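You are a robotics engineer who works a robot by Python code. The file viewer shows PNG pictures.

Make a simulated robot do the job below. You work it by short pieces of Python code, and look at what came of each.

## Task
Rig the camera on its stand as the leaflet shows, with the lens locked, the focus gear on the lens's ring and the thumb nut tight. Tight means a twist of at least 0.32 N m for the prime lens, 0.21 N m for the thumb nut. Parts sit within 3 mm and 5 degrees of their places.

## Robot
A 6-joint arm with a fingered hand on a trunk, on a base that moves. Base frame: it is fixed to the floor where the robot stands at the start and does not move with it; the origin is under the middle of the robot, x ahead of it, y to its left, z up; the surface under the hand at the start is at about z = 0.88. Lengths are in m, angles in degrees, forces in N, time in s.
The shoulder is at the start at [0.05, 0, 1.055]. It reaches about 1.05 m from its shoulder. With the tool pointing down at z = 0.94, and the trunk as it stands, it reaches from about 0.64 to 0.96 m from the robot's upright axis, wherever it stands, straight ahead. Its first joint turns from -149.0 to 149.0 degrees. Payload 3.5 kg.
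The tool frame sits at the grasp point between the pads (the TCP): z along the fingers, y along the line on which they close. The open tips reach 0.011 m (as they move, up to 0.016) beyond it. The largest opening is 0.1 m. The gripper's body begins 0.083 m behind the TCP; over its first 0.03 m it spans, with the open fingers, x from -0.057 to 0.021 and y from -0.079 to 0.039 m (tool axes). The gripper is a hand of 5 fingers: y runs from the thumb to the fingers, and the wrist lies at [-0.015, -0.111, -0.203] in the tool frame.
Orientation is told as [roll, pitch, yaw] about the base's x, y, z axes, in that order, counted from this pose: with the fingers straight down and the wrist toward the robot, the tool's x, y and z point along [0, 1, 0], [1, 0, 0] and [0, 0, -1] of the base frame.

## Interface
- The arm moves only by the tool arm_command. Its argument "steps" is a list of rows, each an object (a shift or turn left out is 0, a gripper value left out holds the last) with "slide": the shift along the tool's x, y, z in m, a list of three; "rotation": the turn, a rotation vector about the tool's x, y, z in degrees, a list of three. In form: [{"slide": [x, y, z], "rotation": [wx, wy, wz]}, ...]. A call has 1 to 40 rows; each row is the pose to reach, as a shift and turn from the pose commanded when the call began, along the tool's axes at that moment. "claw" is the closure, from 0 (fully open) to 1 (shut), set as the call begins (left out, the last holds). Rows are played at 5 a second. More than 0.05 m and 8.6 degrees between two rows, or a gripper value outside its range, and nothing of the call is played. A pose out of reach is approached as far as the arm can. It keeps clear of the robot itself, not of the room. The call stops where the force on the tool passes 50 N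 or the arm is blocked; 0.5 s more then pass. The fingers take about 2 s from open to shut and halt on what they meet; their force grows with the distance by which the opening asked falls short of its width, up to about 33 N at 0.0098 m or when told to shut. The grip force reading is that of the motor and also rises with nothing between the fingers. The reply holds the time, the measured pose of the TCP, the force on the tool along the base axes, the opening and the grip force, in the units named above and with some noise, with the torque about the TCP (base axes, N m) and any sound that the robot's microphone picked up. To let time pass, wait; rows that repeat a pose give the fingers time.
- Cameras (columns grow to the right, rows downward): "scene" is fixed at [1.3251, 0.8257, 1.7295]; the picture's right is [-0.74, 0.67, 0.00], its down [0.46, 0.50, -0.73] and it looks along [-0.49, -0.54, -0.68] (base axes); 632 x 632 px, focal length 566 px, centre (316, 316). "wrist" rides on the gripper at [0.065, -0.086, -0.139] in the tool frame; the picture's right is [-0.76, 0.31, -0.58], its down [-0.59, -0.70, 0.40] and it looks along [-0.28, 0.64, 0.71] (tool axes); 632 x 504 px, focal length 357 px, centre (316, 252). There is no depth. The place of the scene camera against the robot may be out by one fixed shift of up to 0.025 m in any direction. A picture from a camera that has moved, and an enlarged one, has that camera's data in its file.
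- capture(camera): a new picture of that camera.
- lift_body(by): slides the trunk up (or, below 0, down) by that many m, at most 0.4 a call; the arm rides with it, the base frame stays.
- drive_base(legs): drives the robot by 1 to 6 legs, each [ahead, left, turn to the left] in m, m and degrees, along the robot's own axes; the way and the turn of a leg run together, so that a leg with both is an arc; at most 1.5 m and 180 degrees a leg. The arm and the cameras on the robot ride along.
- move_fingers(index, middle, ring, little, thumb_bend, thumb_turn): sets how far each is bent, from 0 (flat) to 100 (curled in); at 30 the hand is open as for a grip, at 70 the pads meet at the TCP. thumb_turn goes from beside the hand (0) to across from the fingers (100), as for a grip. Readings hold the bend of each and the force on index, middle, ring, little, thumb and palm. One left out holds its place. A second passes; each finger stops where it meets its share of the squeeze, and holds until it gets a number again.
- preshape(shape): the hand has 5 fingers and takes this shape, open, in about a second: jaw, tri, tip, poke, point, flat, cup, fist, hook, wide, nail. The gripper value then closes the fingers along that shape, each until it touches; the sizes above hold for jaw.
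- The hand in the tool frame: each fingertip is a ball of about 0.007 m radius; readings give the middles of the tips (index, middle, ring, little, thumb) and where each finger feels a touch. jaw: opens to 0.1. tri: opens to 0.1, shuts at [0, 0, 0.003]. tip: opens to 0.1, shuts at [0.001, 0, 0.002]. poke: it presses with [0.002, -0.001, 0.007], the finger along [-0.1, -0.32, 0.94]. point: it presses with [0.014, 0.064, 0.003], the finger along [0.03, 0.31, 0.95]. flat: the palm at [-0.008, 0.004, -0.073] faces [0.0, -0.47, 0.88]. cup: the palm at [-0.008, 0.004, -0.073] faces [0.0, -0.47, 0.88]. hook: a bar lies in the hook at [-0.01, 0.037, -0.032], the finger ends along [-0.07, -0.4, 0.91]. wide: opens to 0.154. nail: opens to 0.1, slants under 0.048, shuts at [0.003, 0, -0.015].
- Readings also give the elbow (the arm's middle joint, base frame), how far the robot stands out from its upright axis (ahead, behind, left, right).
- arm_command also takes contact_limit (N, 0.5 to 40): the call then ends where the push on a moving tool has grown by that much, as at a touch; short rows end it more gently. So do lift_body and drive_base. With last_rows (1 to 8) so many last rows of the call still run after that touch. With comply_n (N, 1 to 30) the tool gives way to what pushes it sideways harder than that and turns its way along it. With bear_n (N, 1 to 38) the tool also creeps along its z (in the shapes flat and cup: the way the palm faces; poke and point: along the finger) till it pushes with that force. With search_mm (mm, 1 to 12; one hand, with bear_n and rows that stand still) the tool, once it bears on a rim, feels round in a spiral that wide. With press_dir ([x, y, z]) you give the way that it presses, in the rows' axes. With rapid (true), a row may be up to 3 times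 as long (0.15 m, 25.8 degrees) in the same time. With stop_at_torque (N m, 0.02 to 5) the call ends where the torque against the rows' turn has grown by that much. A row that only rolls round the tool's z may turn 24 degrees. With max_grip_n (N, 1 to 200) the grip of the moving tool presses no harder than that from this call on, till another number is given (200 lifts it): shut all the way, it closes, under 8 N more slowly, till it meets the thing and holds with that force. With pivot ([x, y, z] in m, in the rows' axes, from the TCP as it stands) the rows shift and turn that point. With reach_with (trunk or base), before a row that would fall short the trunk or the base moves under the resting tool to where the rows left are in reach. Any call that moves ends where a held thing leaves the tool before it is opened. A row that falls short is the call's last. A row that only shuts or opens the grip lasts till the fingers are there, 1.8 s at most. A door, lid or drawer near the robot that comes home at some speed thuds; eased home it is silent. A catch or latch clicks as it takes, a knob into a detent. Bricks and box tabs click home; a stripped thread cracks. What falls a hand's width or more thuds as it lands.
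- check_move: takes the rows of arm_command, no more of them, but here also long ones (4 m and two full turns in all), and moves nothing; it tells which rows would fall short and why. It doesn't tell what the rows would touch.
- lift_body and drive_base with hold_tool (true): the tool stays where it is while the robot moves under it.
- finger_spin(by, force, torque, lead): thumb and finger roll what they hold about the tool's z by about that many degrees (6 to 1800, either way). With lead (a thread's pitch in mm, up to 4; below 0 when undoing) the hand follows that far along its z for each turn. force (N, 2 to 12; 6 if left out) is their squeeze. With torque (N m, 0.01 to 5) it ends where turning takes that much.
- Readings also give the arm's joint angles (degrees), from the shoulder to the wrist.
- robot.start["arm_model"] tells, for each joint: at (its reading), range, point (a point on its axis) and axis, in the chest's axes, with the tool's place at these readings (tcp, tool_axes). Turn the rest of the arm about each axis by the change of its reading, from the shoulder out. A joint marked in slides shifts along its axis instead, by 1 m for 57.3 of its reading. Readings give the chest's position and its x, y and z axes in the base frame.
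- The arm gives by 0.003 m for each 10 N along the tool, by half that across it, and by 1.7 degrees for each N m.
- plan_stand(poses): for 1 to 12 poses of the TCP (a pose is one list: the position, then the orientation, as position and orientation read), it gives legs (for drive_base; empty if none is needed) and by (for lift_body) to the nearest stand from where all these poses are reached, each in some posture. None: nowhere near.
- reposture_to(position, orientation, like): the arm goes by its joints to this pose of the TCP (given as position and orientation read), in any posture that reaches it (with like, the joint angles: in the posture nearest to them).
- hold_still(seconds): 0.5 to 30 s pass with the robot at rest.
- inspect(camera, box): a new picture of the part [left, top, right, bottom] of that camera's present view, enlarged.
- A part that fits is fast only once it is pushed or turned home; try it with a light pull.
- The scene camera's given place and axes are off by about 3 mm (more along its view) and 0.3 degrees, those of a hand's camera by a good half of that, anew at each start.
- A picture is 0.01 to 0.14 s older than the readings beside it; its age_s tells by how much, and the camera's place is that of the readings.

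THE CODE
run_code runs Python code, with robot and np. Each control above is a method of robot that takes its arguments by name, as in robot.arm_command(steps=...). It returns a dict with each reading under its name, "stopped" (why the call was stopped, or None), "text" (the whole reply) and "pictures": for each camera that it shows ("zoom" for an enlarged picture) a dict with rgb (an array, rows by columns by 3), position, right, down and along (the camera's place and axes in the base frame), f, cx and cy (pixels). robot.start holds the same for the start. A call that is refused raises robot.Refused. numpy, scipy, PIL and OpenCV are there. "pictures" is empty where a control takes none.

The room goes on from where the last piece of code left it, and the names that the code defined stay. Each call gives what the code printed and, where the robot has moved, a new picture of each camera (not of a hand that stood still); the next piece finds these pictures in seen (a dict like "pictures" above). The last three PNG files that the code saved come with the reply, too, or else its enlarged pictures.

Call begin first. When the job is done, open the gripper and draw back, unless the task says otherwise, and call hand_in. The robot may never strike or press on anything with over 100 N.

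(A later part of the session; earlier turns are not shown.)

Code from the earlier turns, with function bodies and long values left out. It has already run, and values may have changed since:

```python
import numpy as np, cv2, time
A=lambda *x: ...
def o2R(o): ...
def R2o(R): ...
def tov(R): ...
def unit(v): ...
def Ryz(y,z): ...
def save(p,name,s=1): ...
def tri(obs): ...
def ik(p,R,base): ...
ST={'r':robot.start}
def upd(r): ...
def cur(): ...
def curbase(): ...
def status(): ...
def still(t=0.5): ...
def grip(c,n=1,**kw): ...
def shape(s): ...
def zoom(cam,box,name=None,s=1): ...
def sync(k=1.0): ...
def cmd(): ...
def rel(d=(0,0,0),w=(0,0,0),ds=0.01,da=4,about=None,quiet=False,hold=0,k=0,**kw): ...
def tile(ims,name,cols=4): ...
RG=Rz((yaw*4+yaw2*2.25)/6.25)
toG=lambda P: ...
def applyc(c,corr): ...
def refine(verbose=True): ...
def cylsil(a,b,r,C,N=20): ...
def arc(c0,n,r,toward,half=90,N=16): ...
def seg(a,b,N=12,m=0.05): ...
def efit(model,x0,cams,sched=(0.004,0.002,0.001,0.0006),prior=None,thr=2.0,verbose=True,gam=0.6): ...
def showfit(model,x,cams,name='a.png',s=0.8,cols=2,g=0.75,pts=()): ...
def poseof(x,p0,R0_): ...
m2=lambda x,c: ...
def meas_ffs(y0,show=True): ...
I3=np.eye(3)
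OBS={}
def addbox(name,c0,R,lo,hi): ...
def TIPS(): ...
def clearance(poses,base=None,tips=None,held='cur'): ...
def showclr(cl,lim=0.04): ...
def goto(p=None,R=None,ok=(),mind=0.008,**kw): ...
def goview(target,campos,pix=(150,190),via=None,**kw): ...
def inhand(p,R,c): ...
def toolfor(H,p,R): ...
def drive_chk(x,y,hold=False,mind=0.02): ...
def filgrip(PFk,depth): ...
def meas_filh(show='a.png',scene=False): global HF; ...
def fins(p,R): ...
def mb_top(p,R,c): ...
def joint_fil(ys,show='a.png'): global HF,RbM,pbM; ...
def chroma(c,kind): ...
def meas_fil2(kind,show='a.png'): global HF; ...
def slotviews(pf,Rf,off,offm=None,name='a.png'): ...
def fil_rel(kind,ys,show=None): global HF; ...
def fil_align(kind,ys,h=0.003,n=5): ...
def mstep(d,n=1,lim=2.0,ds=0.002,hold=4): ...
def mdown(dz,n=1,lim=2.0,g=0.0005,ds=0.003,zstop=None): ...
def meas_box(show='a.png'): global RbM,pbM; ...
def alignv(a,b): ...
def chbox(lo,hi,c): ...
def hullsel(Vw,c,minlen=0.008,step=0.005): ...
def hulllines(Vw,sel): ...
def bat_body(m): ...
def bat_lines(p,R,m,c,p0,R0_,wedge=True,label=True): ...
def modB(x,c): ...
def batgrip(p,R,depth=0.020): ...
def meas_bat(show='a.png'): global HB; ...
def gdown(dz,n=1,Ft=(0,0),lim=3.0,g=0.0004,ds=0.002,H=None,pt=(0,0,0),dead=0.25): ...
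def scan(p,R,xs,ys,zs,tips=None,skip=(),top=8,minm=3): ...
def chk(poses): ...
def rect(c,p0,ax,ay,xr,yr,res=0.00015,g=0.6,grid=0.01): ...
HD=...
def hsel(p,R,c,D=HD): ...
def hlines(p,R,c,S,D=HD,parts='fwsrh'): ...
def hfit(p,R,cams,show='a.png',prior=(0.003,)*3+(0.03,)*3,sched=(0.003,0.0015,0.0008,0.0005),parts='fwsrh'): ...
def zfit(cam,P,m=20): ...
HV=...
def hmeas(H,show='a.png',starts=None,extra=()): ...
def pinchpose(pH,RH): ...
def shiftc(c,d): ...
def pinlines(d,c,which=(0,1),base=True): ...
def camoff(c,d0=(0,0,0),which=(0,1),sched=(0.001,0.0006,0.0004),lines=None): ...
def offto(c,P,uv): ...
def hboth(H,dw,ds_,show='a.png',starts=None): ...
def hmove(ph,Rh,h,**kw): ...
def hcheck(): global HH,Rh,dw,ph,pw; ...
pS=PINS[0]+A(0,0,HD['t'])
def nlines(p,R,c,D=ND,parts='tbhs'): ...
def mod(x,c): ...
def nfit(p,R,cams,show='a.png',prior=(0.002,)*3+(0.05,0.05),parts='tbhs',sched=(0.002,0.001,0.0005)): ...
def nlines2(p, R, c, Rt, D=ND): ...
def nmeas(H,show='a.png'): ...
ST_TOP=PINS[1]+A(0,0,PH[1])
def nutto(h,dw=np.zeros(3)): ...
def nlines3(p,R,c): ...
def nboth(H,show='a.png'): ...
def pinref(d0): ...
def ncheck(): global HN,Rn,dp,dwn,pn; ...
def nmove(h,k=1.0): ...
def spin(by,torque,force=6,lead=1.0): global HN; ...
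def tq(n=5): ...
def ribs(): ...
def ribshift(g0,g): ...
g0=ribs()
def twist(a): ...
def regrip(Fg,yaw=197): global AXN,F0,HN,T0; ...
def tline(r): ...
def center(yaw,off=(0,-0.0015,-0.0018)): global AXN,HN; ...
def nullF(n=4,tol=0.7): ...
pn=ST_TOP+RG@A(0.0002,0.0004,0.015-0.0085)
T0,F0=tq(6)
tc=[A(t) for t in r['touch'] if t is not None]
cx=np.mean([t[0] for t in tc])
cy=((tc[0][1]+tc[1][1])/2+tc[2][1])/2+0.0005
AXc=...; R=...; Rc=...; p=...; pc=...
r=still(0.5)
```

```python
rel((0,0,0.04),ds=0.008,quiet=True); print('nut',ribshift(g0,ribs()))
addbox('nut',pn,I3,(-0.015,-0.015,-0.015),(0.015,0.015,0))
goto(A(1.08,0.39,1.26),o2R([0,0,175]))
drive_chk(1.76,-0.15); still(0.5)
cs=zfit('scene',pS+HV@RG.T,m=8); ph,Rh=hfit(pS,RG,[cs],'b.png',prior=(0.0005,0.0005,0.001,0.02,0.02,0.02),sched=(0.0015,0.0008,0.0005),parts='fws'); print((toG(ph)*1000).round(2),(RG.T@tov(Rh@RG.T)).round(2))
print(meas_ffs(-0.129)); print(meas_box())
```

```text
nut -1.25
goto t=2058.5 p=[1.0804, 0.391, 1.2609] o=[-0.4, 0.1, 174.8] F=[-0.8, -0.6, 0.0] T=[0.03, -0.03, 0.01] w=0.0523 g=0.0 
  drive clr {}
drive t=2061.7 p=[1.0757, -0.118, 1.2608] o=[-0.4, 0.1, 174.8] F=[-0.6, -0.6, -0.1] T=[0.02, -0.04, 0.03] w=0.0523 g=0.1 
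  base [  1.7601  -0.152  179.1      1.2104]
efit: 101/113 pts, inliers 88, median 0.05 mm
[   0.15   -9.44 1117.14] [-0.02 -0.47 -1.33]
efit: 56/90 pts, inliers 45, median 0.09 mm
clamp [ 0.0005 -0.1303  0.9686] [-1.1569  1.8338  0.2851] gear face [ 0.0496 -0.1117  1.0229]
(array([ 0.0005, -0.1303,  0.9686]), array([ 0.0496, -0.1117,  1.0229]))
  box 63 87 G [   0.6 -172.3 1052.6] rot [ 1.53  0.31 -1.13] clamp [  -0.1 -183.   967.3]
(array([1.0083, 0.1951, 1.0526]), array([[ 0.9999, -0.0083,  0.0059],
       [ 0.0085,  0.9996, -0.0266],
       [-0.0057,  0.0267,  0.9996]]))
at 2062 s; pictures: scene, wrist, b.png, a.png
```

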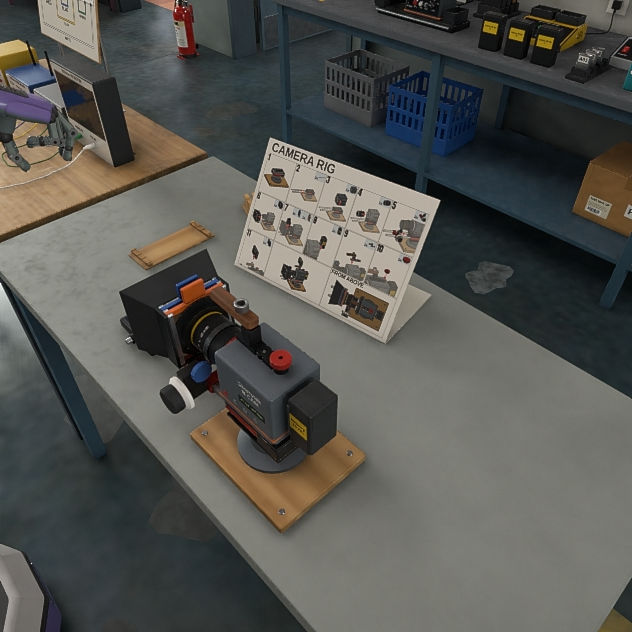

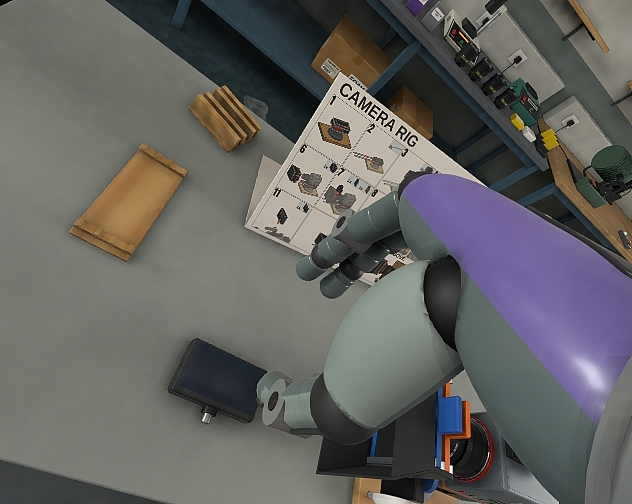

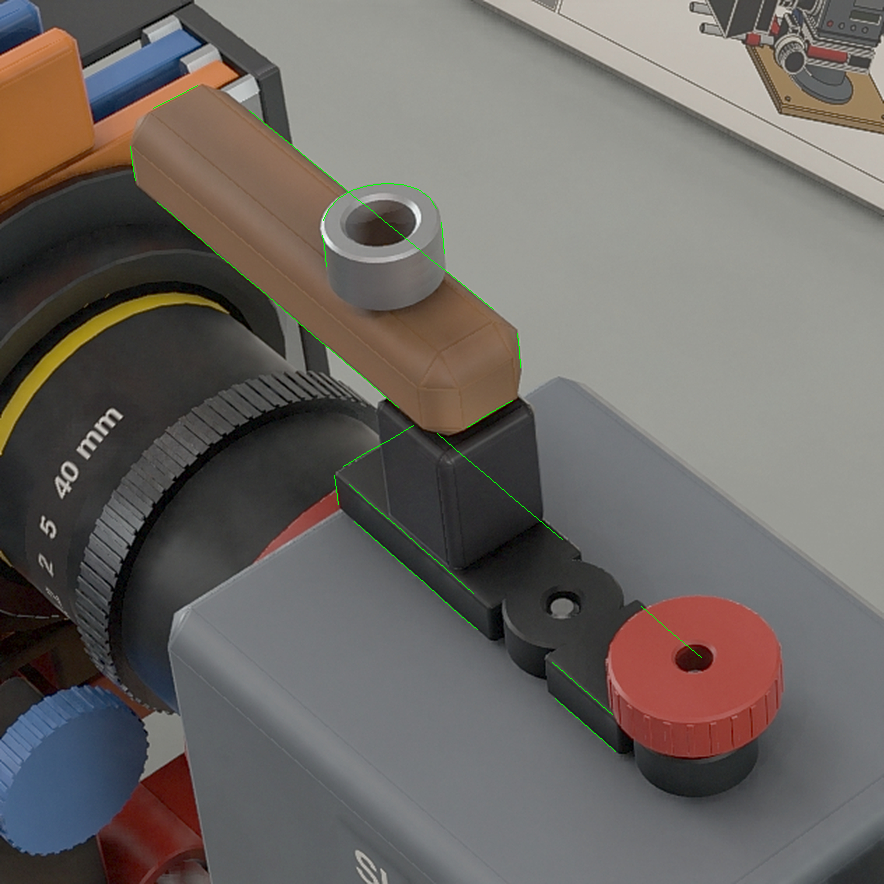

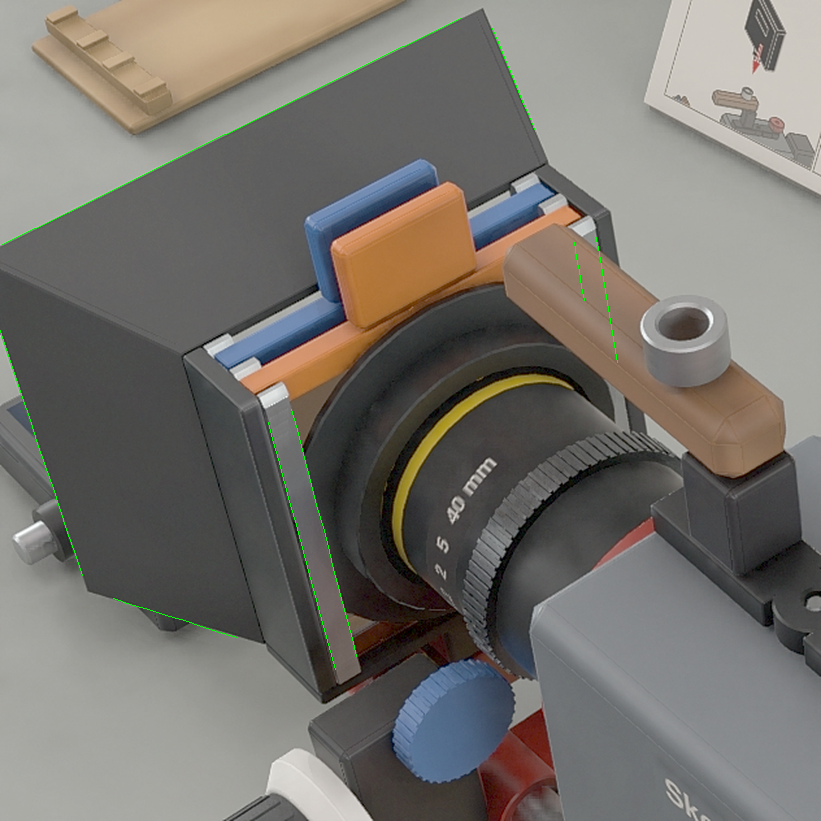

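```python
OBS['monitor']=(A(1.015,-0.02,0.88),I3,A(-0.04,-0.065,0),A(0.065,0.065,0.025))
drive_chk(1.66,-0.25)
goto(A(1.0,-0.12,1.10),o2R([0,0,110]))
shape('wide'); grip(0.0,2,max_grip_n=6); print(TIPS())
MC=A(1.02,-0.02,0.892)
goview(MC,A(1.0,-0.08,1.14),pix=(150,200)); print(status())
MV=A([[1.02+a,-0.02+b,0.892] for a in(-0.045,0.06) for b in(-0.068,0.068)])
m1=zfit('wrist',MV,12); save(m1,'a.png',1.5); co=refine(); m1=applyc(m1,co)
```

```text
drive clr {}
drive t=2063.6 p=[0.9783, -0.2167, 1.2622] o=[-0.3, 0.1, 174.8] F=[-0.7, 0.6, 0.4] T=[-0.03, 0.0, 0.02] w=0.0523 g=0.1 
  base [  1.6646  -0.2493 179.6      1.2105]
goto t=2066.5 p=[1.0004, -0.1206, 1.0994] o=[-0.1, 0.0, 110.1] F=[0.6, -0.4, 0.7] T=[0.0, 0.01, -0.01] w=0.0523 g=0.1 
grip t=2068.0 p=[1.0003, -0.1206, 1.0996] o=[-0.1, -0.1, 110.1] F=[-0.19, -0.09, -0.38] T=[-0.02, 0.0, 0.01] w=0.1528 g=0.0 
  ff [0.0, 0.1, 0.0, 0.0, 0.0, 0.1]
[[ 0.0068  0.0838 -0.0197]
 [-0.0109  0.0849 -0.0163]
 [-0.0278  0.0839 -0.0198]
 [-0.0464  0.0762 -0.0418]
 [ 0.0002 -0.0852 -0.0144]]
goto t=2070.8 p=[1.098, -0.046, 0.9978] o=[-13.2, 18.8, 84.4] F=[0.1, 0.7, 0.1] T=[0.0, -0.02, 0.0] w=0.1528 g=0.1 
q [16.4, 91.4, 0.0, 5.2, -20.6, -98.1, 70.5] base [  1.6646  -0.2493 179.6      1.2105] ff [0.0, 0.0, 0.1, 0.0, 0.0, 0.0] bend [10.0, 13.0, 10.0, 0.0, 0.0, 100.0] wide
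None
at 2071 s; pictures: scene, wrist, a.png
```

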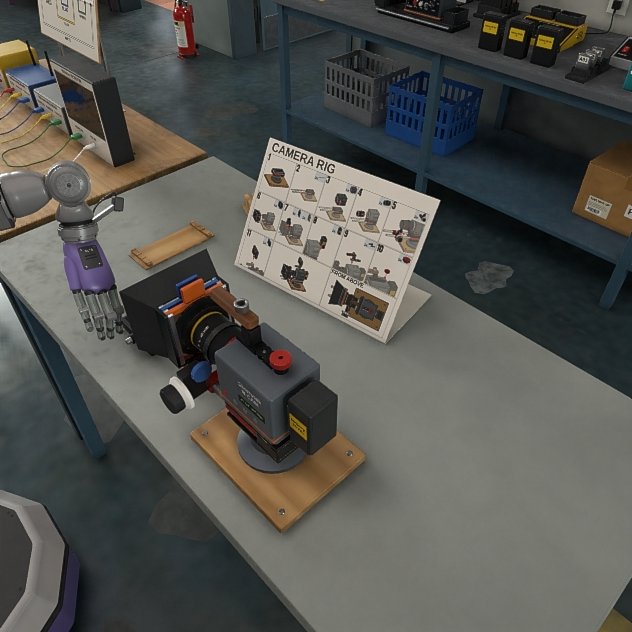

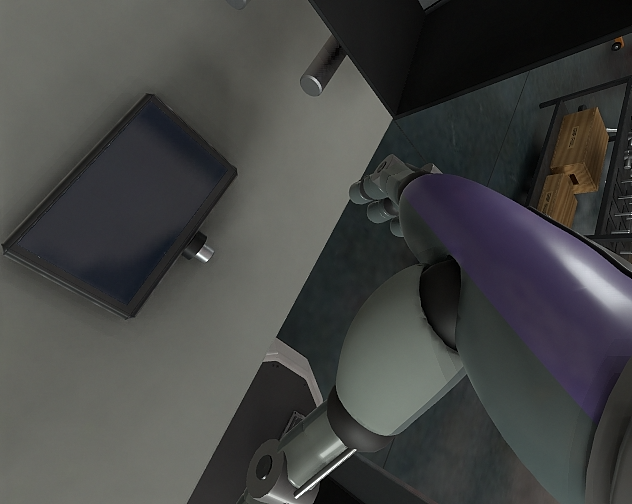

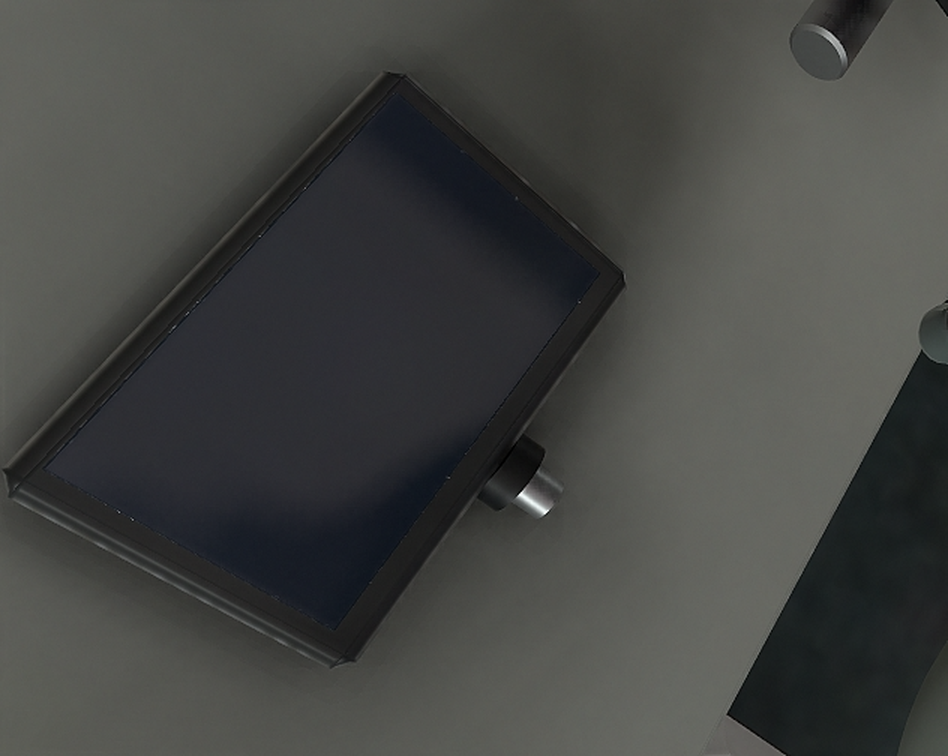

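```python
goto(A(1.10,-0.10,1.08),o2R([0,0,130]))
goview(A(1.04,-0.02,0.892),A(1.21,-0.12,1.04),pix=(150,190)); print(status())
m2=zfit('wrist',np.vstack([MV,MV+A(0,0,0.012)]),12); save(m2,'a.png',1.5); co=refine(); m2=applyc(m2,co)
m2z=applyc(look('wrist',A(1.068,-0.018,0.892),0.05,'b.png'),co); print(m2['position'])
```

```text
Traceback (most recent call last):
  File "code292", line 1, in <module>
    goto(A(1.10,-0.10,1.08),o2R([0,0,130]))
    ~~~~^^^^^^^^^^^^^^^^^^^^^^^^^^^^^^^^^^^
Halt: check_move: row 7, 8, 9 (row 7: joint 3 at its end (1 is at the shoulder); short by 0.011 m and 6.0 degrees; the last pose is in reach with the trunk moved by -0.15 m; with reach_with the robot looks for a place from which the rows are in reach)
at 2071 s; pictures: scene, wrist
```

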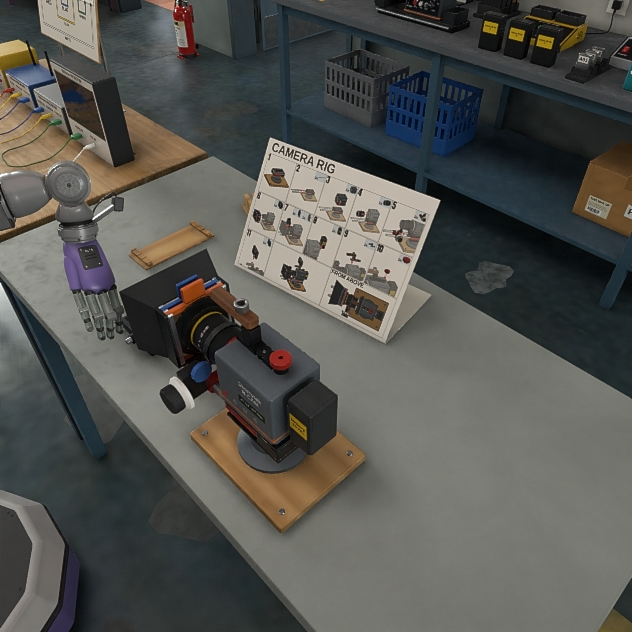

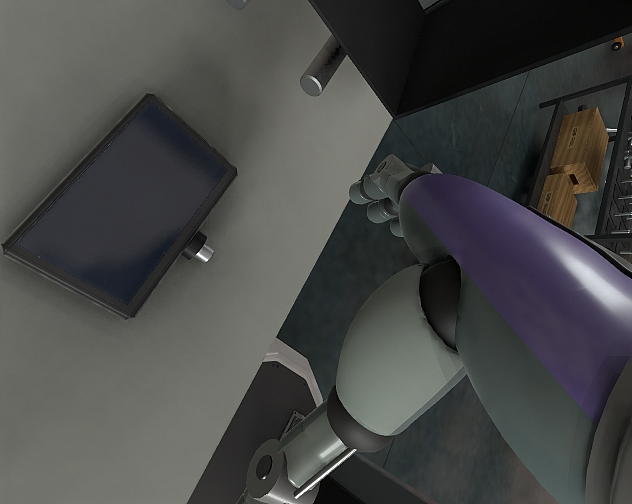

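```python
goto(A(1.04,-0.10,1.08),o2R([0,0,110]))
drive_chk(1.82,-0.25)
goto(A(1.10,-0.10,1.08),o2R([0,0,160]))
goview(A(1.04,-0.02,0.892),A(1.21,-0.12,1.04),pix=(150,190)); print(status())
m2=zfit('wrist',np.vstack([MV,MV+A(0,0,0.012)]),12); save(m2,'a.png',1.5); co=refine(); m2=applyc(m2,co)
m2z=applyc(look('wrist',A(1.068,-0.018,0.892),0.05,'b.png'),co); print(m2['position'])
```

```text
goto t=2073.3 p=[1.0399, -0.1, 1.0792] o=[-0.2, -0.1, 110.2] F=[0.1, -0.1, 0.0] T=[0.02, -0.01, -0.02] w=0.1528 g=0.0 
  drive clr {}
drive t=2074.8 p=[1.1941, -0.1026, 1.0799] o=[-0.1, 0.0, 110.2] F=[0.6, 0.5, 0.2] T=[-0.01, 0.0, -0.02] w=0.1528 g=0.2 
  base [  1.8153  -0.249  179.4      1.2105]
goto t=2077.3 p=[1.101, -0.0995, 1.0792] o=[-0.2, 0.1, 160.1] F=[0.4, 0.1, -0.5] T=[0.01, 0.01, -0.03] w=0.1528 g=0.1 
goto t=2079.7 p=[1.1097, 0.0155, 0.9969] o=[-42.3, -9.9, -177.2] F=[-0.2, -0.2, 0.6] T=[0.02, 0.0, -0.03] w=0.1527 g=0.0 
q [15.9, 82.0, 0.0, 3.3, -37.9, -27.1, -5.1] base [  1.8152  -0.2491 179.4      1.2111] ff [0.0, 0.0, 0.1, 0.1, 0.0, 0.0] bend [10.0, 13.0, 10.0, 0.0, 0.0, 100.0] wide
None
refine n 1 [-0.43 -0.3   0.04] [-0.01  0.02  0.07] res 0.5
[ 1.2112 -0.1206  1.0395]
at 2080 s; pictures: scene, wrist, a.png, b.png
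```

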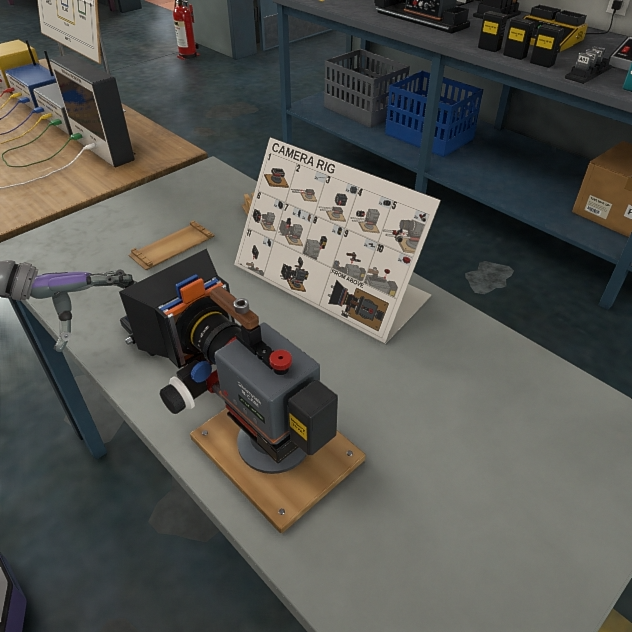

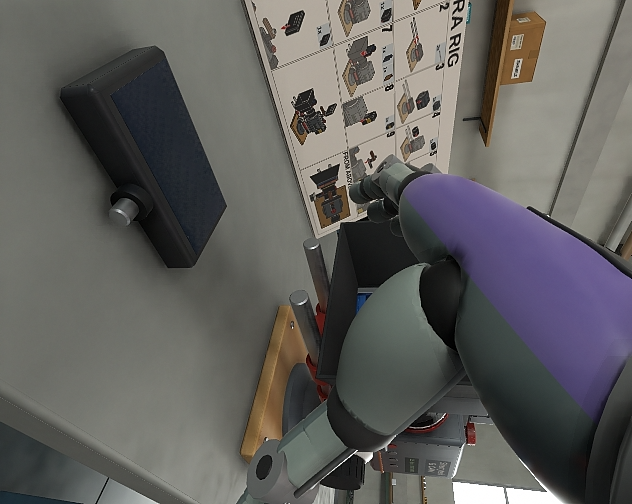

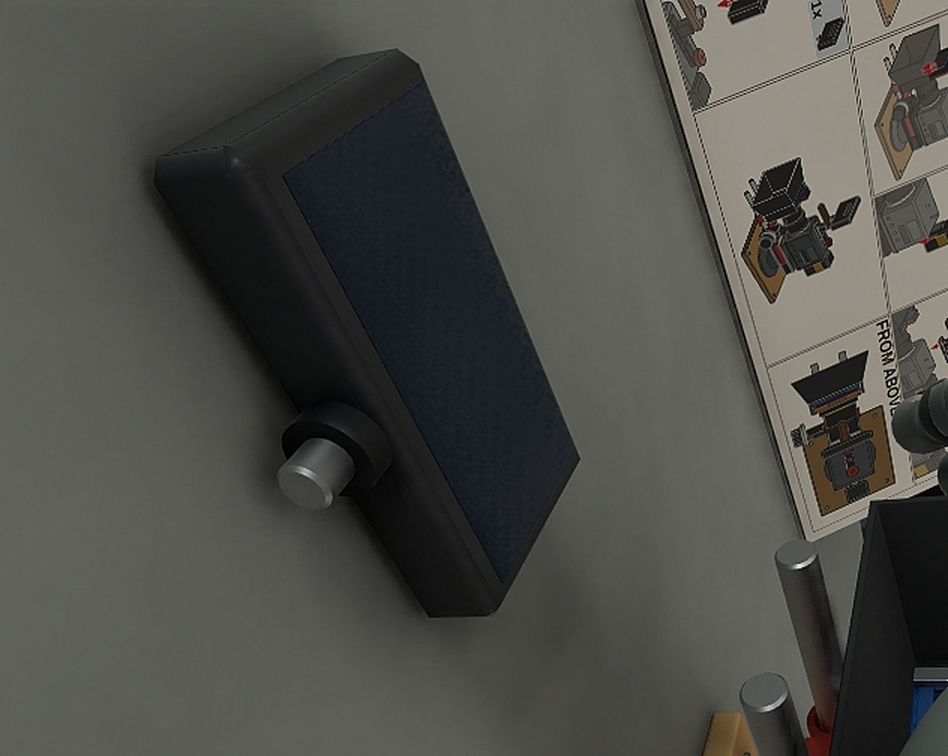

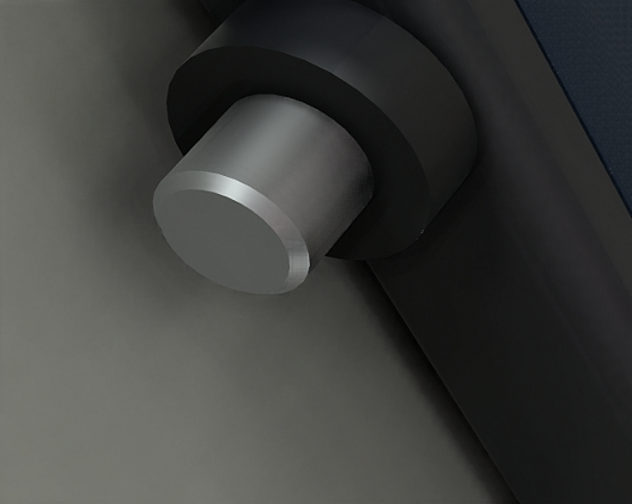

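```python
s=1.5; P={}
for k,a,b in(('A',(396,92),(574,458)),('B',(600,273),(502,583)),('C',(335,630),(283,177)),('D',(45,468),(421,83))):
    P[k],e=tri([(m1,*a,s),(m2,*b,s)]); print(k,P[k],e)
tip,e=tri([(m1,553,505,s),(m2z,222,240)]); print(tip,e)
xM=unit((P['C']+P['D']-P['A']-P['B'])*A(1,1,0)); yM=A(0,0,1); zM=np.cross(xM,yM); RM=np.array([xM,yM,zM]).T; print(xM,zM)
for k in P: print(k,((P[k]-tip)@RM*1000).round(1))
O=tip.copy(); save(rect(m1,O,xM,zM,(-0.07,0.07),(-0.01,0.11)),'a.png')
```

```text
A [0.9831 0.0305 0.9013] [1.15, 1.15]
B [1.0446 0.0296 0.903 ] [0.31, 0.31]
C [ 1.0458 -0.0795  0.903 ] [0.68, 0.68]
D [ 0.9841 -0.0802  0.902 ] [0.53, 0.53]
[ 1.0738 -0.0253  0.8914] [0.57, 0.57]
[ 0.01 -1.    0.  ] [-1.   -0.01  0.  ]
A [-56.7   9.9  90.1]
B [-55.2  11.5  28.7]
C [54.  11.5 28.5]
D [54.  10.5 90.3]
at 2080 s; pictures: a.png
```

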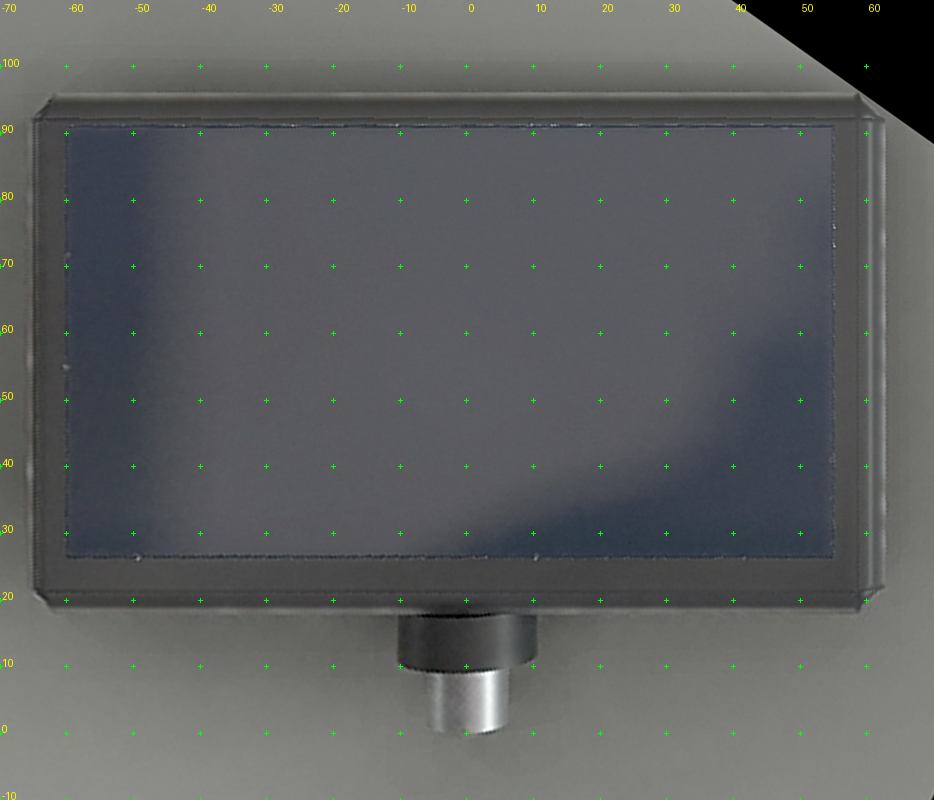

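```python
MD=dict(w=0.062,t=0.0112,z0=0.0092,z1=0.0845,ch=0.003,sw=0.055,s0=0.0182,s1=0.080,pr=0.006,pl=0.0103,cr=0.0102,sy=0.0114)
def mbody(D): return chbox((-D['w'],-D['t'],D['z0']),(D['w'],D['t'],D['z1']),D['ch'])
def msel(p,R,c,D=MD): return dict(h=hullsel(p+mbody(D)@R.T,c,minlen=0.012,step=0.006),q=(c['position']-p)@R)
def mlines(p,R,c,S,D=MD,parts='hspc'):
    W=lambda P:p+A(P)@R.T; C=c['position']; L=[]; q=S['q']; u=R[:,2]
    if 'h' in parts: L+=hulllines(W(mbody(D)),S['h'])
    if 's' in parts and q[1]>0.02:
        V=[W((a*D['sw'],D['sy'],D[b])) for a,b in((-1,'s0'),(1,'s0'),(1,'s1'),(-1,'s1'))]
        L+=[seg(V[i],V[(i+1)%4],(14,8)[i%2]) for i in range(4)]
    if 'p' in parts:
        L+=cylsil(W((0,0,-D['pl']+0.0015)),W((0,0,-0.003)),D['pr'],C,5)
        L.append(arc(W((0,0,-D['pl'])),u,D['pr']-0.001,(C-p) if q[2]>-D['pl'] else (p-C),60,7))
    if 'c' in parts:
        L+=cylsil(W((0,0,0.001)),W((0,0,0.006)),D['cr'],C,4)
        if q[2]<-0.02: L.append(arc(p,u,D['cr'],C-p,80,12))
    return L
pM0=tip+zM*MD['pl']; RM0=RM.copy(); cams=[m1,m2,m2z]; SS=[msel(pM0,RM0,c) for c in cams]
keys=['w','t','z0','z1','ch','sw','s0','s1','pr','pl','cr','sy']
def mod(x,c):
    D=dict(MD)
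    for i,k in enumerate(keys): D[k]+=x[6+i]
    p,R=poseof(x,pM0,RM0); i=[id(k) for k in cams].index(id(c))
    if i>0: p=p+x[6+len(keys):][:3]
    return mlines(p,R,c,SS[i],D,'pc' if i==2 else 'hspc')
x=efit(mod,np.zeros(6+len(keys)+3),cams,sched=(0.002,0.0012,0.0007,0.0005),prior=[0.003]*3+[0.02]*3+[0.0008]*len(keys)+[0.0006]*3,thr=1.5)
print((x*1000).round(2)); print({k:round(float(MD[k]+x[6+i])*1000,2) for i,k in enumerate(keys)})
showfit(mod,x,cams,'a.png',s=1,g=0.6)
```

```text
efit: 306/313 pts, inliers 269, median 0.08 mm
[-1.44  0.43 -2.91 -0.82  1.6   1.39  0.18  0.5  -0.79 -1.29  0.38  0.28 -1.76 -1.5  -0.05  0.71  0.23  1.01  0.14  0.81  2.26]
{'w': 62.18, 't': 11.7, 'z0': 8.41, 'z1': 83.21, 'ch': 3.38, 'sw': 55.28, 's0': 16.44, 's1': 78.5, 'pr': 5.95, 'pl': 11.01, 'cr': 10.43, 'sy': 12.41}
at 2080 s; pictures: a.png
```

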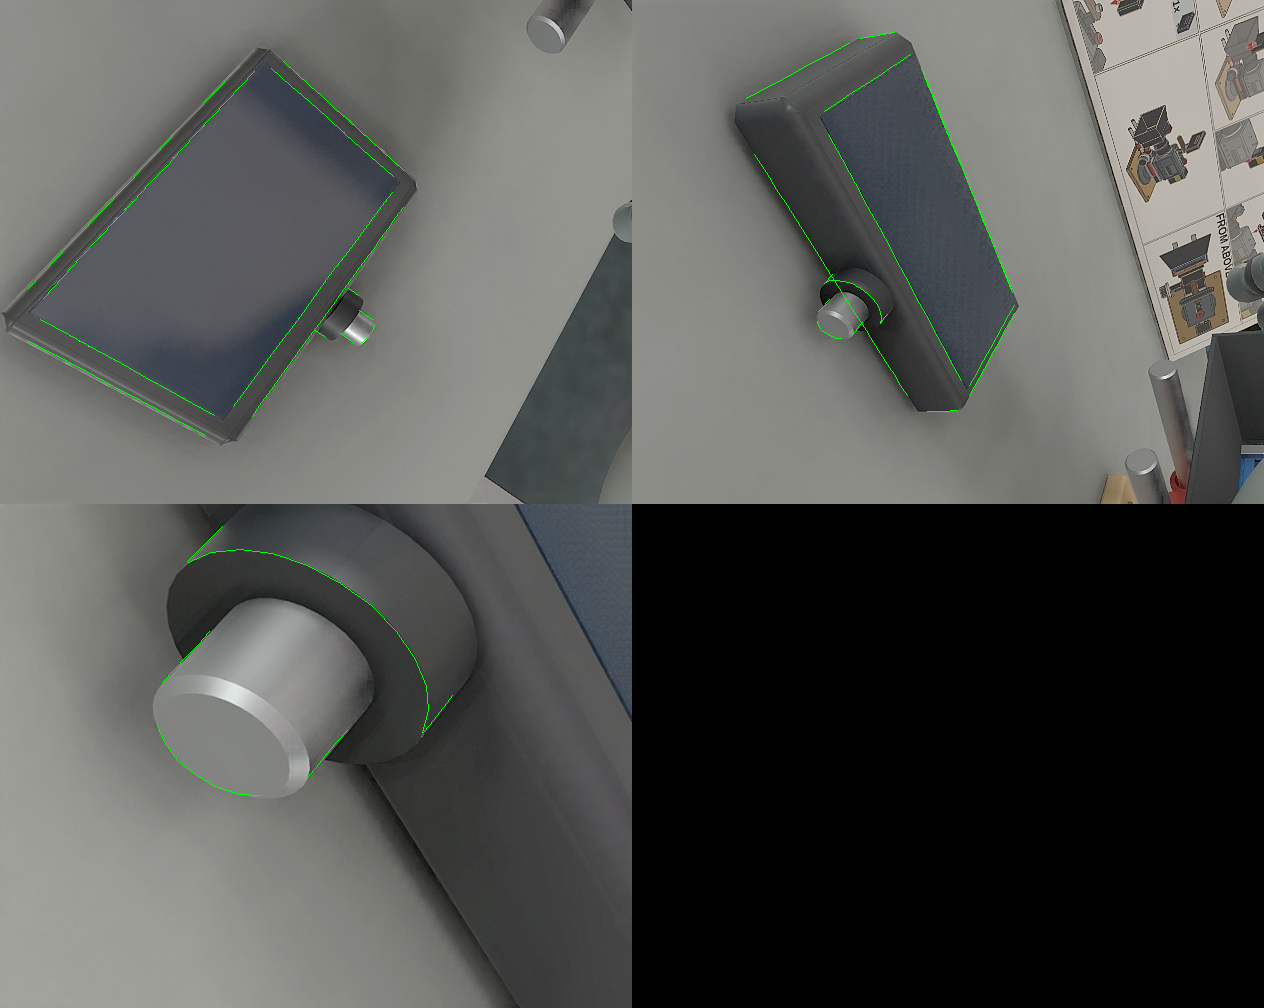

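```python
for i,k in enumerate(keys): MD[k]+=x[6+i]
pM,RM=poseof(x,pM0,RM0); pM=pM+x[6+len(keys):][:3]*0.7; print(pM,RM)
z1=zoom('wrist',[245,0,351,84]); z2=zoom('wrist',[265,75,371,159]); z3=zoom('scene',[228,215,334,321])
tile([np.rot90(bright(z1,0.7)['rgb']),np.rot90(bright(z2,0.7)['rgb'])],'a.png',2); save(bright(z3,0.7),'b.png',1.5)
```

```text
[ 1.0622 -0.0244  0.8901] [[ 0.0114  0.0016 -0.9999]
 [-0.9999  0.0008 -0.0114]
 [ 0.0008  1.      0.0016]]
at 2080 s; pictures: a.png, b.png
```

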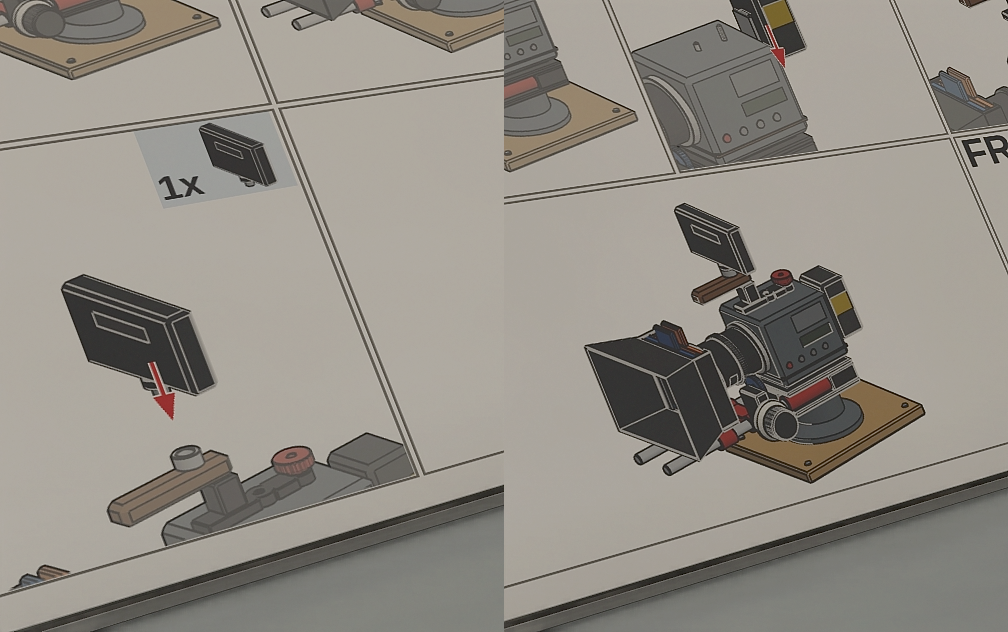

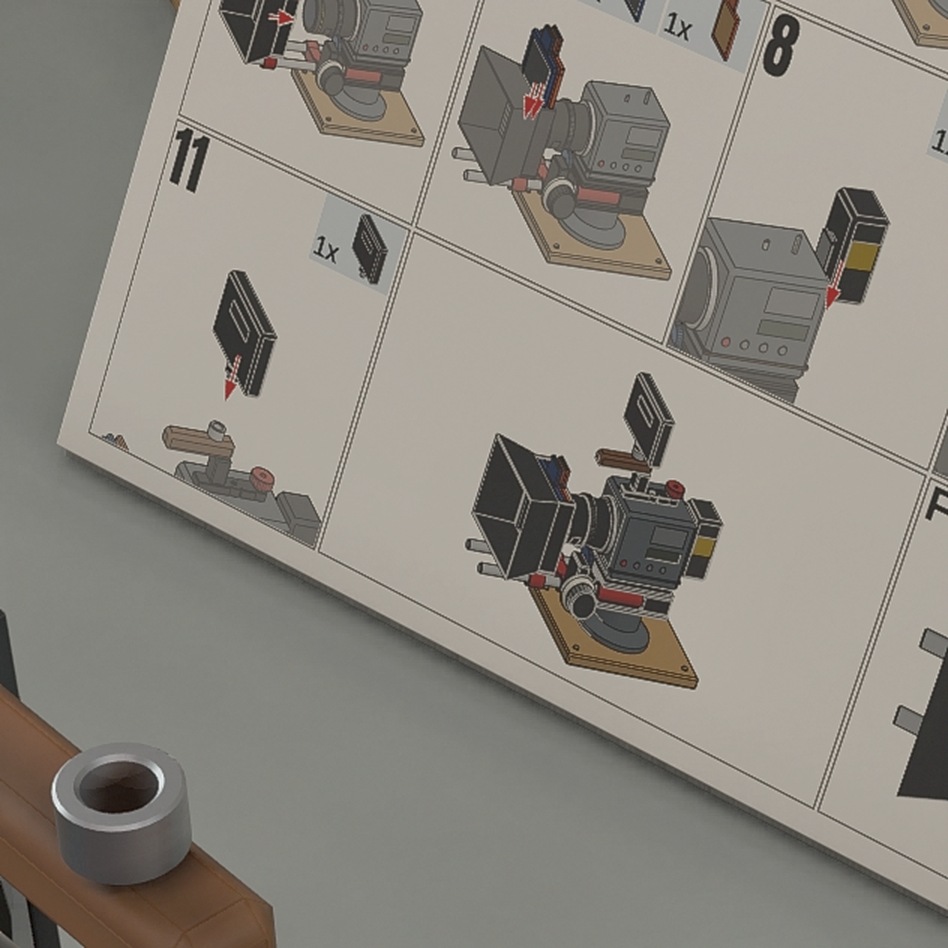

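```python
goto(A(1.10,-0.10,1.08),o2R([0,0,160]))
goto(A(1.19,-0.10,1.08),o2R([0,0,110]))
drive_chk(1.62,-0.27)
for c_ in (0.08,0.16,0.22,0.28,0.34,0.42):
    r=upd(robot.arm_command(steps=[{}]*2,claw=c_)); print(c_,r['gripper_width'],(TIPS()*1000).round(0).astype(int).tolist())
grip(0.06,2); tipsW=TIPS()
RW=Ryz(-RM[:,0],(0,0,-1)); tp=pM+RM@A(0,0,0.05)-A(0,0,0.010); print(R2o(RW),tp,showclr(clearance([(tp,RW)])),ik(tp,RW,curbase())[0])
pSK=ph+Rh@A(0,HD['sy'],HD['sz']); print(toG(pSK))
Hn=inhand(pM,RM,dict(tcp=(tp,RW))); pe,Re=toolfor(Hn,pSK,RG); print(pe,Re)
for y in np.arange(-0.1,0.85,0.15): scan(pe,Re,np.arange(1.45,1.89,0.06),[y],(1.08,1.21),tipsW,(),1)
```

```text
goto t=2082.7 p=[1.0994, -0.0998, 1.0803] o=[0.1, -0.1, 160.1] F=[-0.1, -0.9, 0.9] T=[-0.02, 0.05, 0.0] w=0.1527 g=0.0 
goto t=2085.3 p=[1.1899, -0.0999, 1.0799] o=[0.2, 0.0, 109.8] F=[0.2, 1.4, -0.8] T=[0.0, 0.02, 0.01] w=0.1527 g=0.0 
  drive clr {}
drive t=2087.0 p=[0.999, -0.1206, 1.0808] o=[0.2, 0.1, 109.9] F=[0.4, 0.2, 0.5] T=[0.01, 0.01, 0.01] w=0.1527 g=0.0 
  base [  1.6202  -0.2735 179.5      1.2113]
0.08 0.1426 [[7, 77, -15], [-11, 78, -11], [-27, 79, -15], [-45, 71, -36], [-1, -80, -10]]
0.16 0.1302 [[8, 70, -9], [-11, 72, -6], [-27, 72, -9], [-44, 67, -31], [0, -73, -4]]
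0.22 0.1195 [[7, 64, -5], [-11, 66, -2], [-27, 68, -5], [-43, 63, -27], [0, -66, -2]]
0.28 0.1104 [[6, 61, -3], [-11, 63, 1], [-26, 63, -3], [-42, 59, -24], [0, -62, 0]]
0.34 0.0997 [[6, 54, 0], [-11, 58, 3], [-27, 58, 0], [-43, 55, -22], [0, -57, 3]]
0.42 0.0885 [[6, 51, 1], [-12, 52, 4], [-28, 52, 0], [-42, 51, -19], [0, -52, 4]]
grip t=2096.6 p=[0.9985, -0.1207, 1.0802] o=[0.1, 0.1, 109.9] F=[-0.07, -0.01, 0.16] T=[0.03, 0.0, 0.01] w=0.1439 g=0.0 
  ff [0.0, 0.0, 0.0, 0.0, 0.1, 0.0]
[ 0.     0.    90.652] [ 1.0122 -0.025   0.8802] {'monitor': (-4, 'finger0'), 'table': (4, 'finger1'), 'rods': (38, 'finger3')} [ 13.7152  77.0936   0.       5.3791 -37.9951 -70.8362  85.9936]
[-0.0014 -0.0544  1.1798]
[1.0033 0.3029 1.2298] [[ 0.     -0.9996  0.0273]
 [-0.0016 -0.0273 -0.9996]
 [ 1.      0.     -0.0016]]
   [  1.63  -0.1  180.     1.21] [  52.   90.    0.   17.   90. -107.    0.] 8.2 {'hwood': (35, 'palm'), 'nut': (38, 'palm')}
   [  1.69   0.05 180.     1.08] [ 41. 101.   0.  13.  91. -95.  11.] 19.7 {'hwood': (35, 'palm'), 'nut': (38, 'palm')}
   [  1.63   0.2  180.     1.08] [ 33. 103.   0.   6.  89. -88.  13.] 22.9 {'hwood': (35, 'palm'), 'nut': (38, 'palm')}
   [  1.69   0.35 180.     1.08] [ 17. 104.   0.   5.  85. -72.  14.] 20.9 {'hwood': (35, 'palm'), 'nut': (38, 'palm')}
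   [  1.75   0.5  180.     1.08] [  1. 103.   0.   7.  81. -56.  15.] 29.1 {'hwood': (35, 'palm'), 'nut': (38, 'palm')}
   [  1.75   0.65 180.     1.08] [-13. 103.   0.   8.  76. -43.  19.] 32.8 {'hwood': (35, 'palm'), 'nut': (38, 'palm')}
   [  1.63   0.8  180.     1.08] [-32. 104.   0.   5.  60. -27.  32.] 20.7 {'hwood': (35, 'palm'), 'nut': (38, 'palm')}
at 2097 s; pictures: scene, wrist
```

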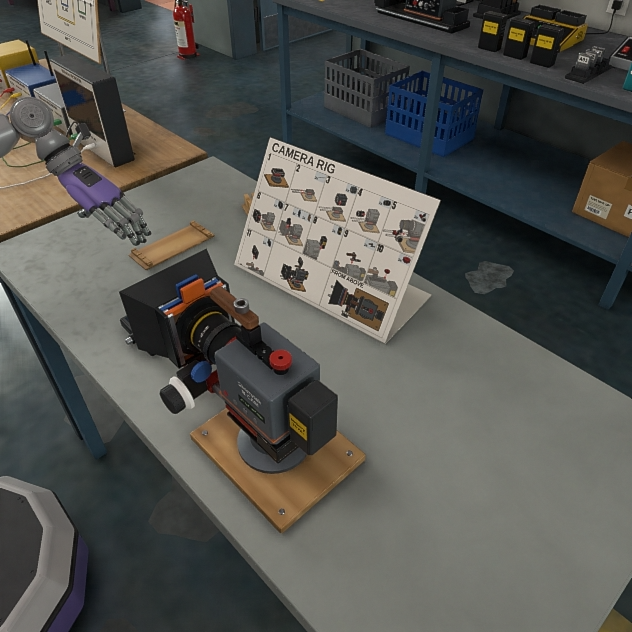

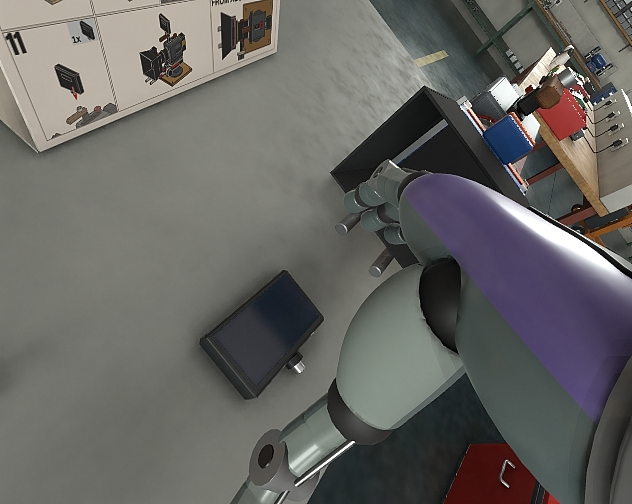

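```python
goto(A(0.95,-0.05,1.17),o2R([0,0,160]))
ims=[]
for c_ in (0.2,0.42):
    grip(c_,2); still(0.5); p,R=cur(); k=look('scene',p+R@A(0,0,-0.04),0.24)
    ims.append(rect(k,p,R[:,1],-R[:,2],(-0.1,0.1),(-0.03,0.13),res=0.0003))
tile(ims,'a.png',2)
```

```text
goto t=2099.2 p=[0.9482, -0.0507, 1.1704] o=[0.1, 0.1, 160.1] F=[0.3, 0.8, -0.4] T=[0.02, -0.01, 0.02] w=0.1439 g=0.0 
grip t=2100.6 p=[0.9484, -0.0506, 1.1703] o=[0.0, 0.0, 159.9] F=[-0.06, -0.19, -0.1] T=[-0.02, 0.0, -0.01] w=0.1225 g=0.0 
  ff [0.0, 0.1, 0.0, 0.1, 0.0, 0.1]
grip t=2103.1 p=[0.9484, -0.0506, 1.1703] o=[0.0, 0.0, 159.9] F=[-0.18, -0.01, -0.11] T=[0.01, -0.01, 0.0] w=0.0914 g=1.1 
  ff [0.0, 0.1, 0.0, 0.1, 0.1, 0.0]
at 2104 s; pictures: scene, wrist, a.png
```

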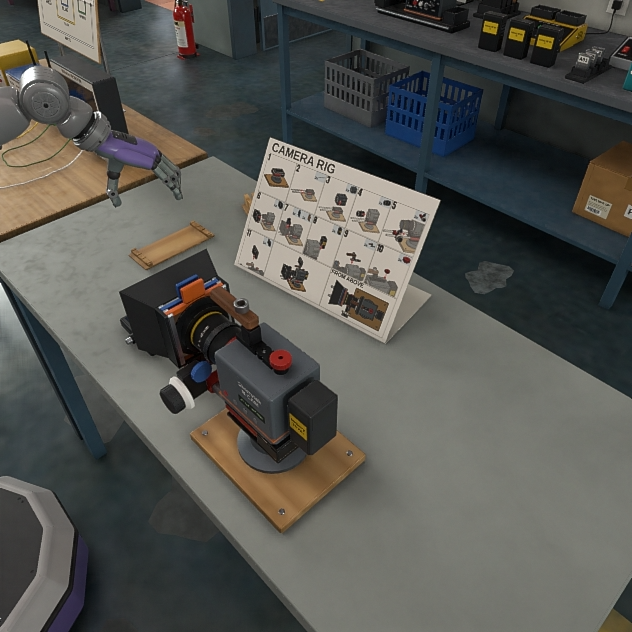

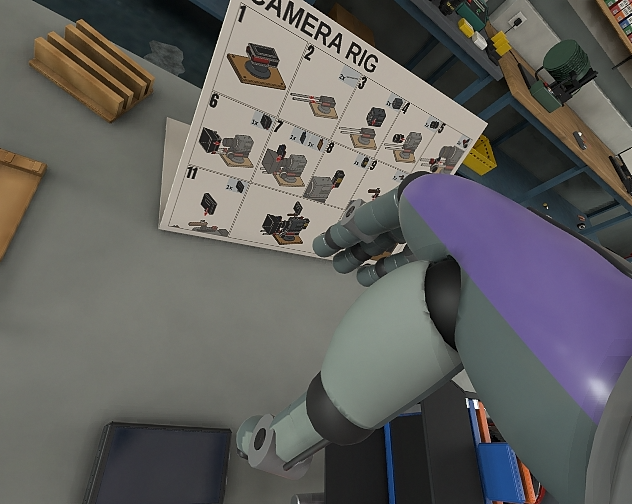

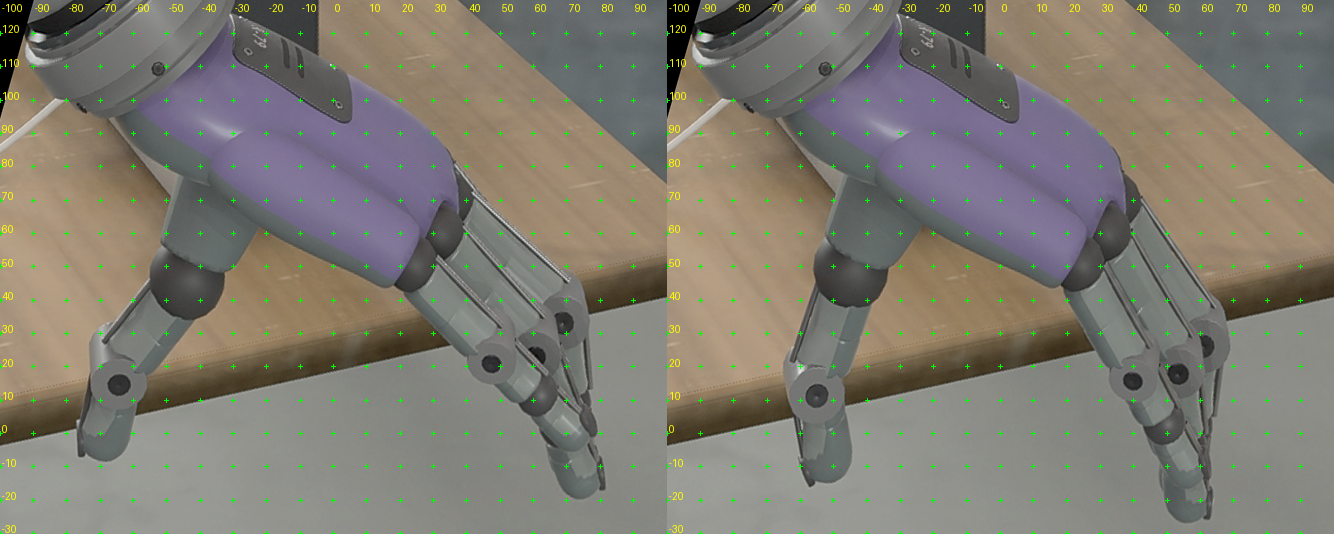

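```python
grip(0.06,2)
tp=pM+RM@A(0,0,0.048); tp[2]=0.8868; tp=tp-RW@A(0,-0.0012,0)
goto(A(1.0,-0.07,1.10),RW)
goto(tp+A(0,0,0.09),RW); goto(tp+A(0,0,0.03),RW,ds=0.012); still(0.6)
MBV=np.vstack([mbody(MD),[[0,0,-0.011]]])
def mfit(p,R,cams,show='a.png',prior=(0.003,)*3+(0.03,)*3,sched=(0.003,0.0015,0.0008,0.0005),parts='hspc'):
    SS={id(c):msel(p,R,c) for c in cams}
    def mod(x,c): return mlines(*poseof(x,p,R),c,SS[id(c)],MD,parts)
    x=efit(mod,np.zeros(6),cams,sched=sched,prior=list(prior),thr=1.5)
    if show: showfit(mod,x,cams,show,s=1.4 if len(cams)==1 else 1,g=0.6,cols=len(cams))
    return poseof(x,p,R)
c=zfit('wrist',pM+MBV@RM.T,15); p2,R2=mfit(pM,RM,[c],prior=(0.002,0.002,0.0005,0.003,0.003,0.02)); print((p2-pM)*1000,tov(R2@RM.T))
```

```text
grip t=2105.1 p=[0.9484, -0.0506, 1.1703] o=[0.0, 0.0, 159.9] F=[0.05, 0.02, 0.14] T=[0.04, -0.02, -0.01] w=0.1447 g=0.1 
  ff [0.0, 0.0, 0.0, 0.0, 0.1, 0.0]
goto t=2108.3 p=[0.998, -0.07, 1.1002] o=[0.1, 0.0, 90.3] F=[-0.3, -0.2, 0.2] T=[0.01, -0.01, 0.03] w=0.1447 g=0.1 
goto t=2110.1 p=[1.0136, -0.0236, 0.9762] o=[0.1, -0.1, 90.4] F=[0.1, 0.2, -0.7] T=[0.0, -0.05, 0.0] w=0.1447 g=0.0 
goto t=2111.7 p=[1.0141, -0.0221, 0.9154] o=[0.0, -0.1, 90.9] F=[-0.6, 0.2, 0.4] T=[-0.01, -0.01, -0.03] w=0.1447 g=0.0 
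efit: 101/135 pts, inliers 73, median 0.13 mm
[-0.6904  0.3177 -2.5191] [ 0.0073  0.153  -0.1339]
at 2112 s; pictures: scene, wrist, a.png
```

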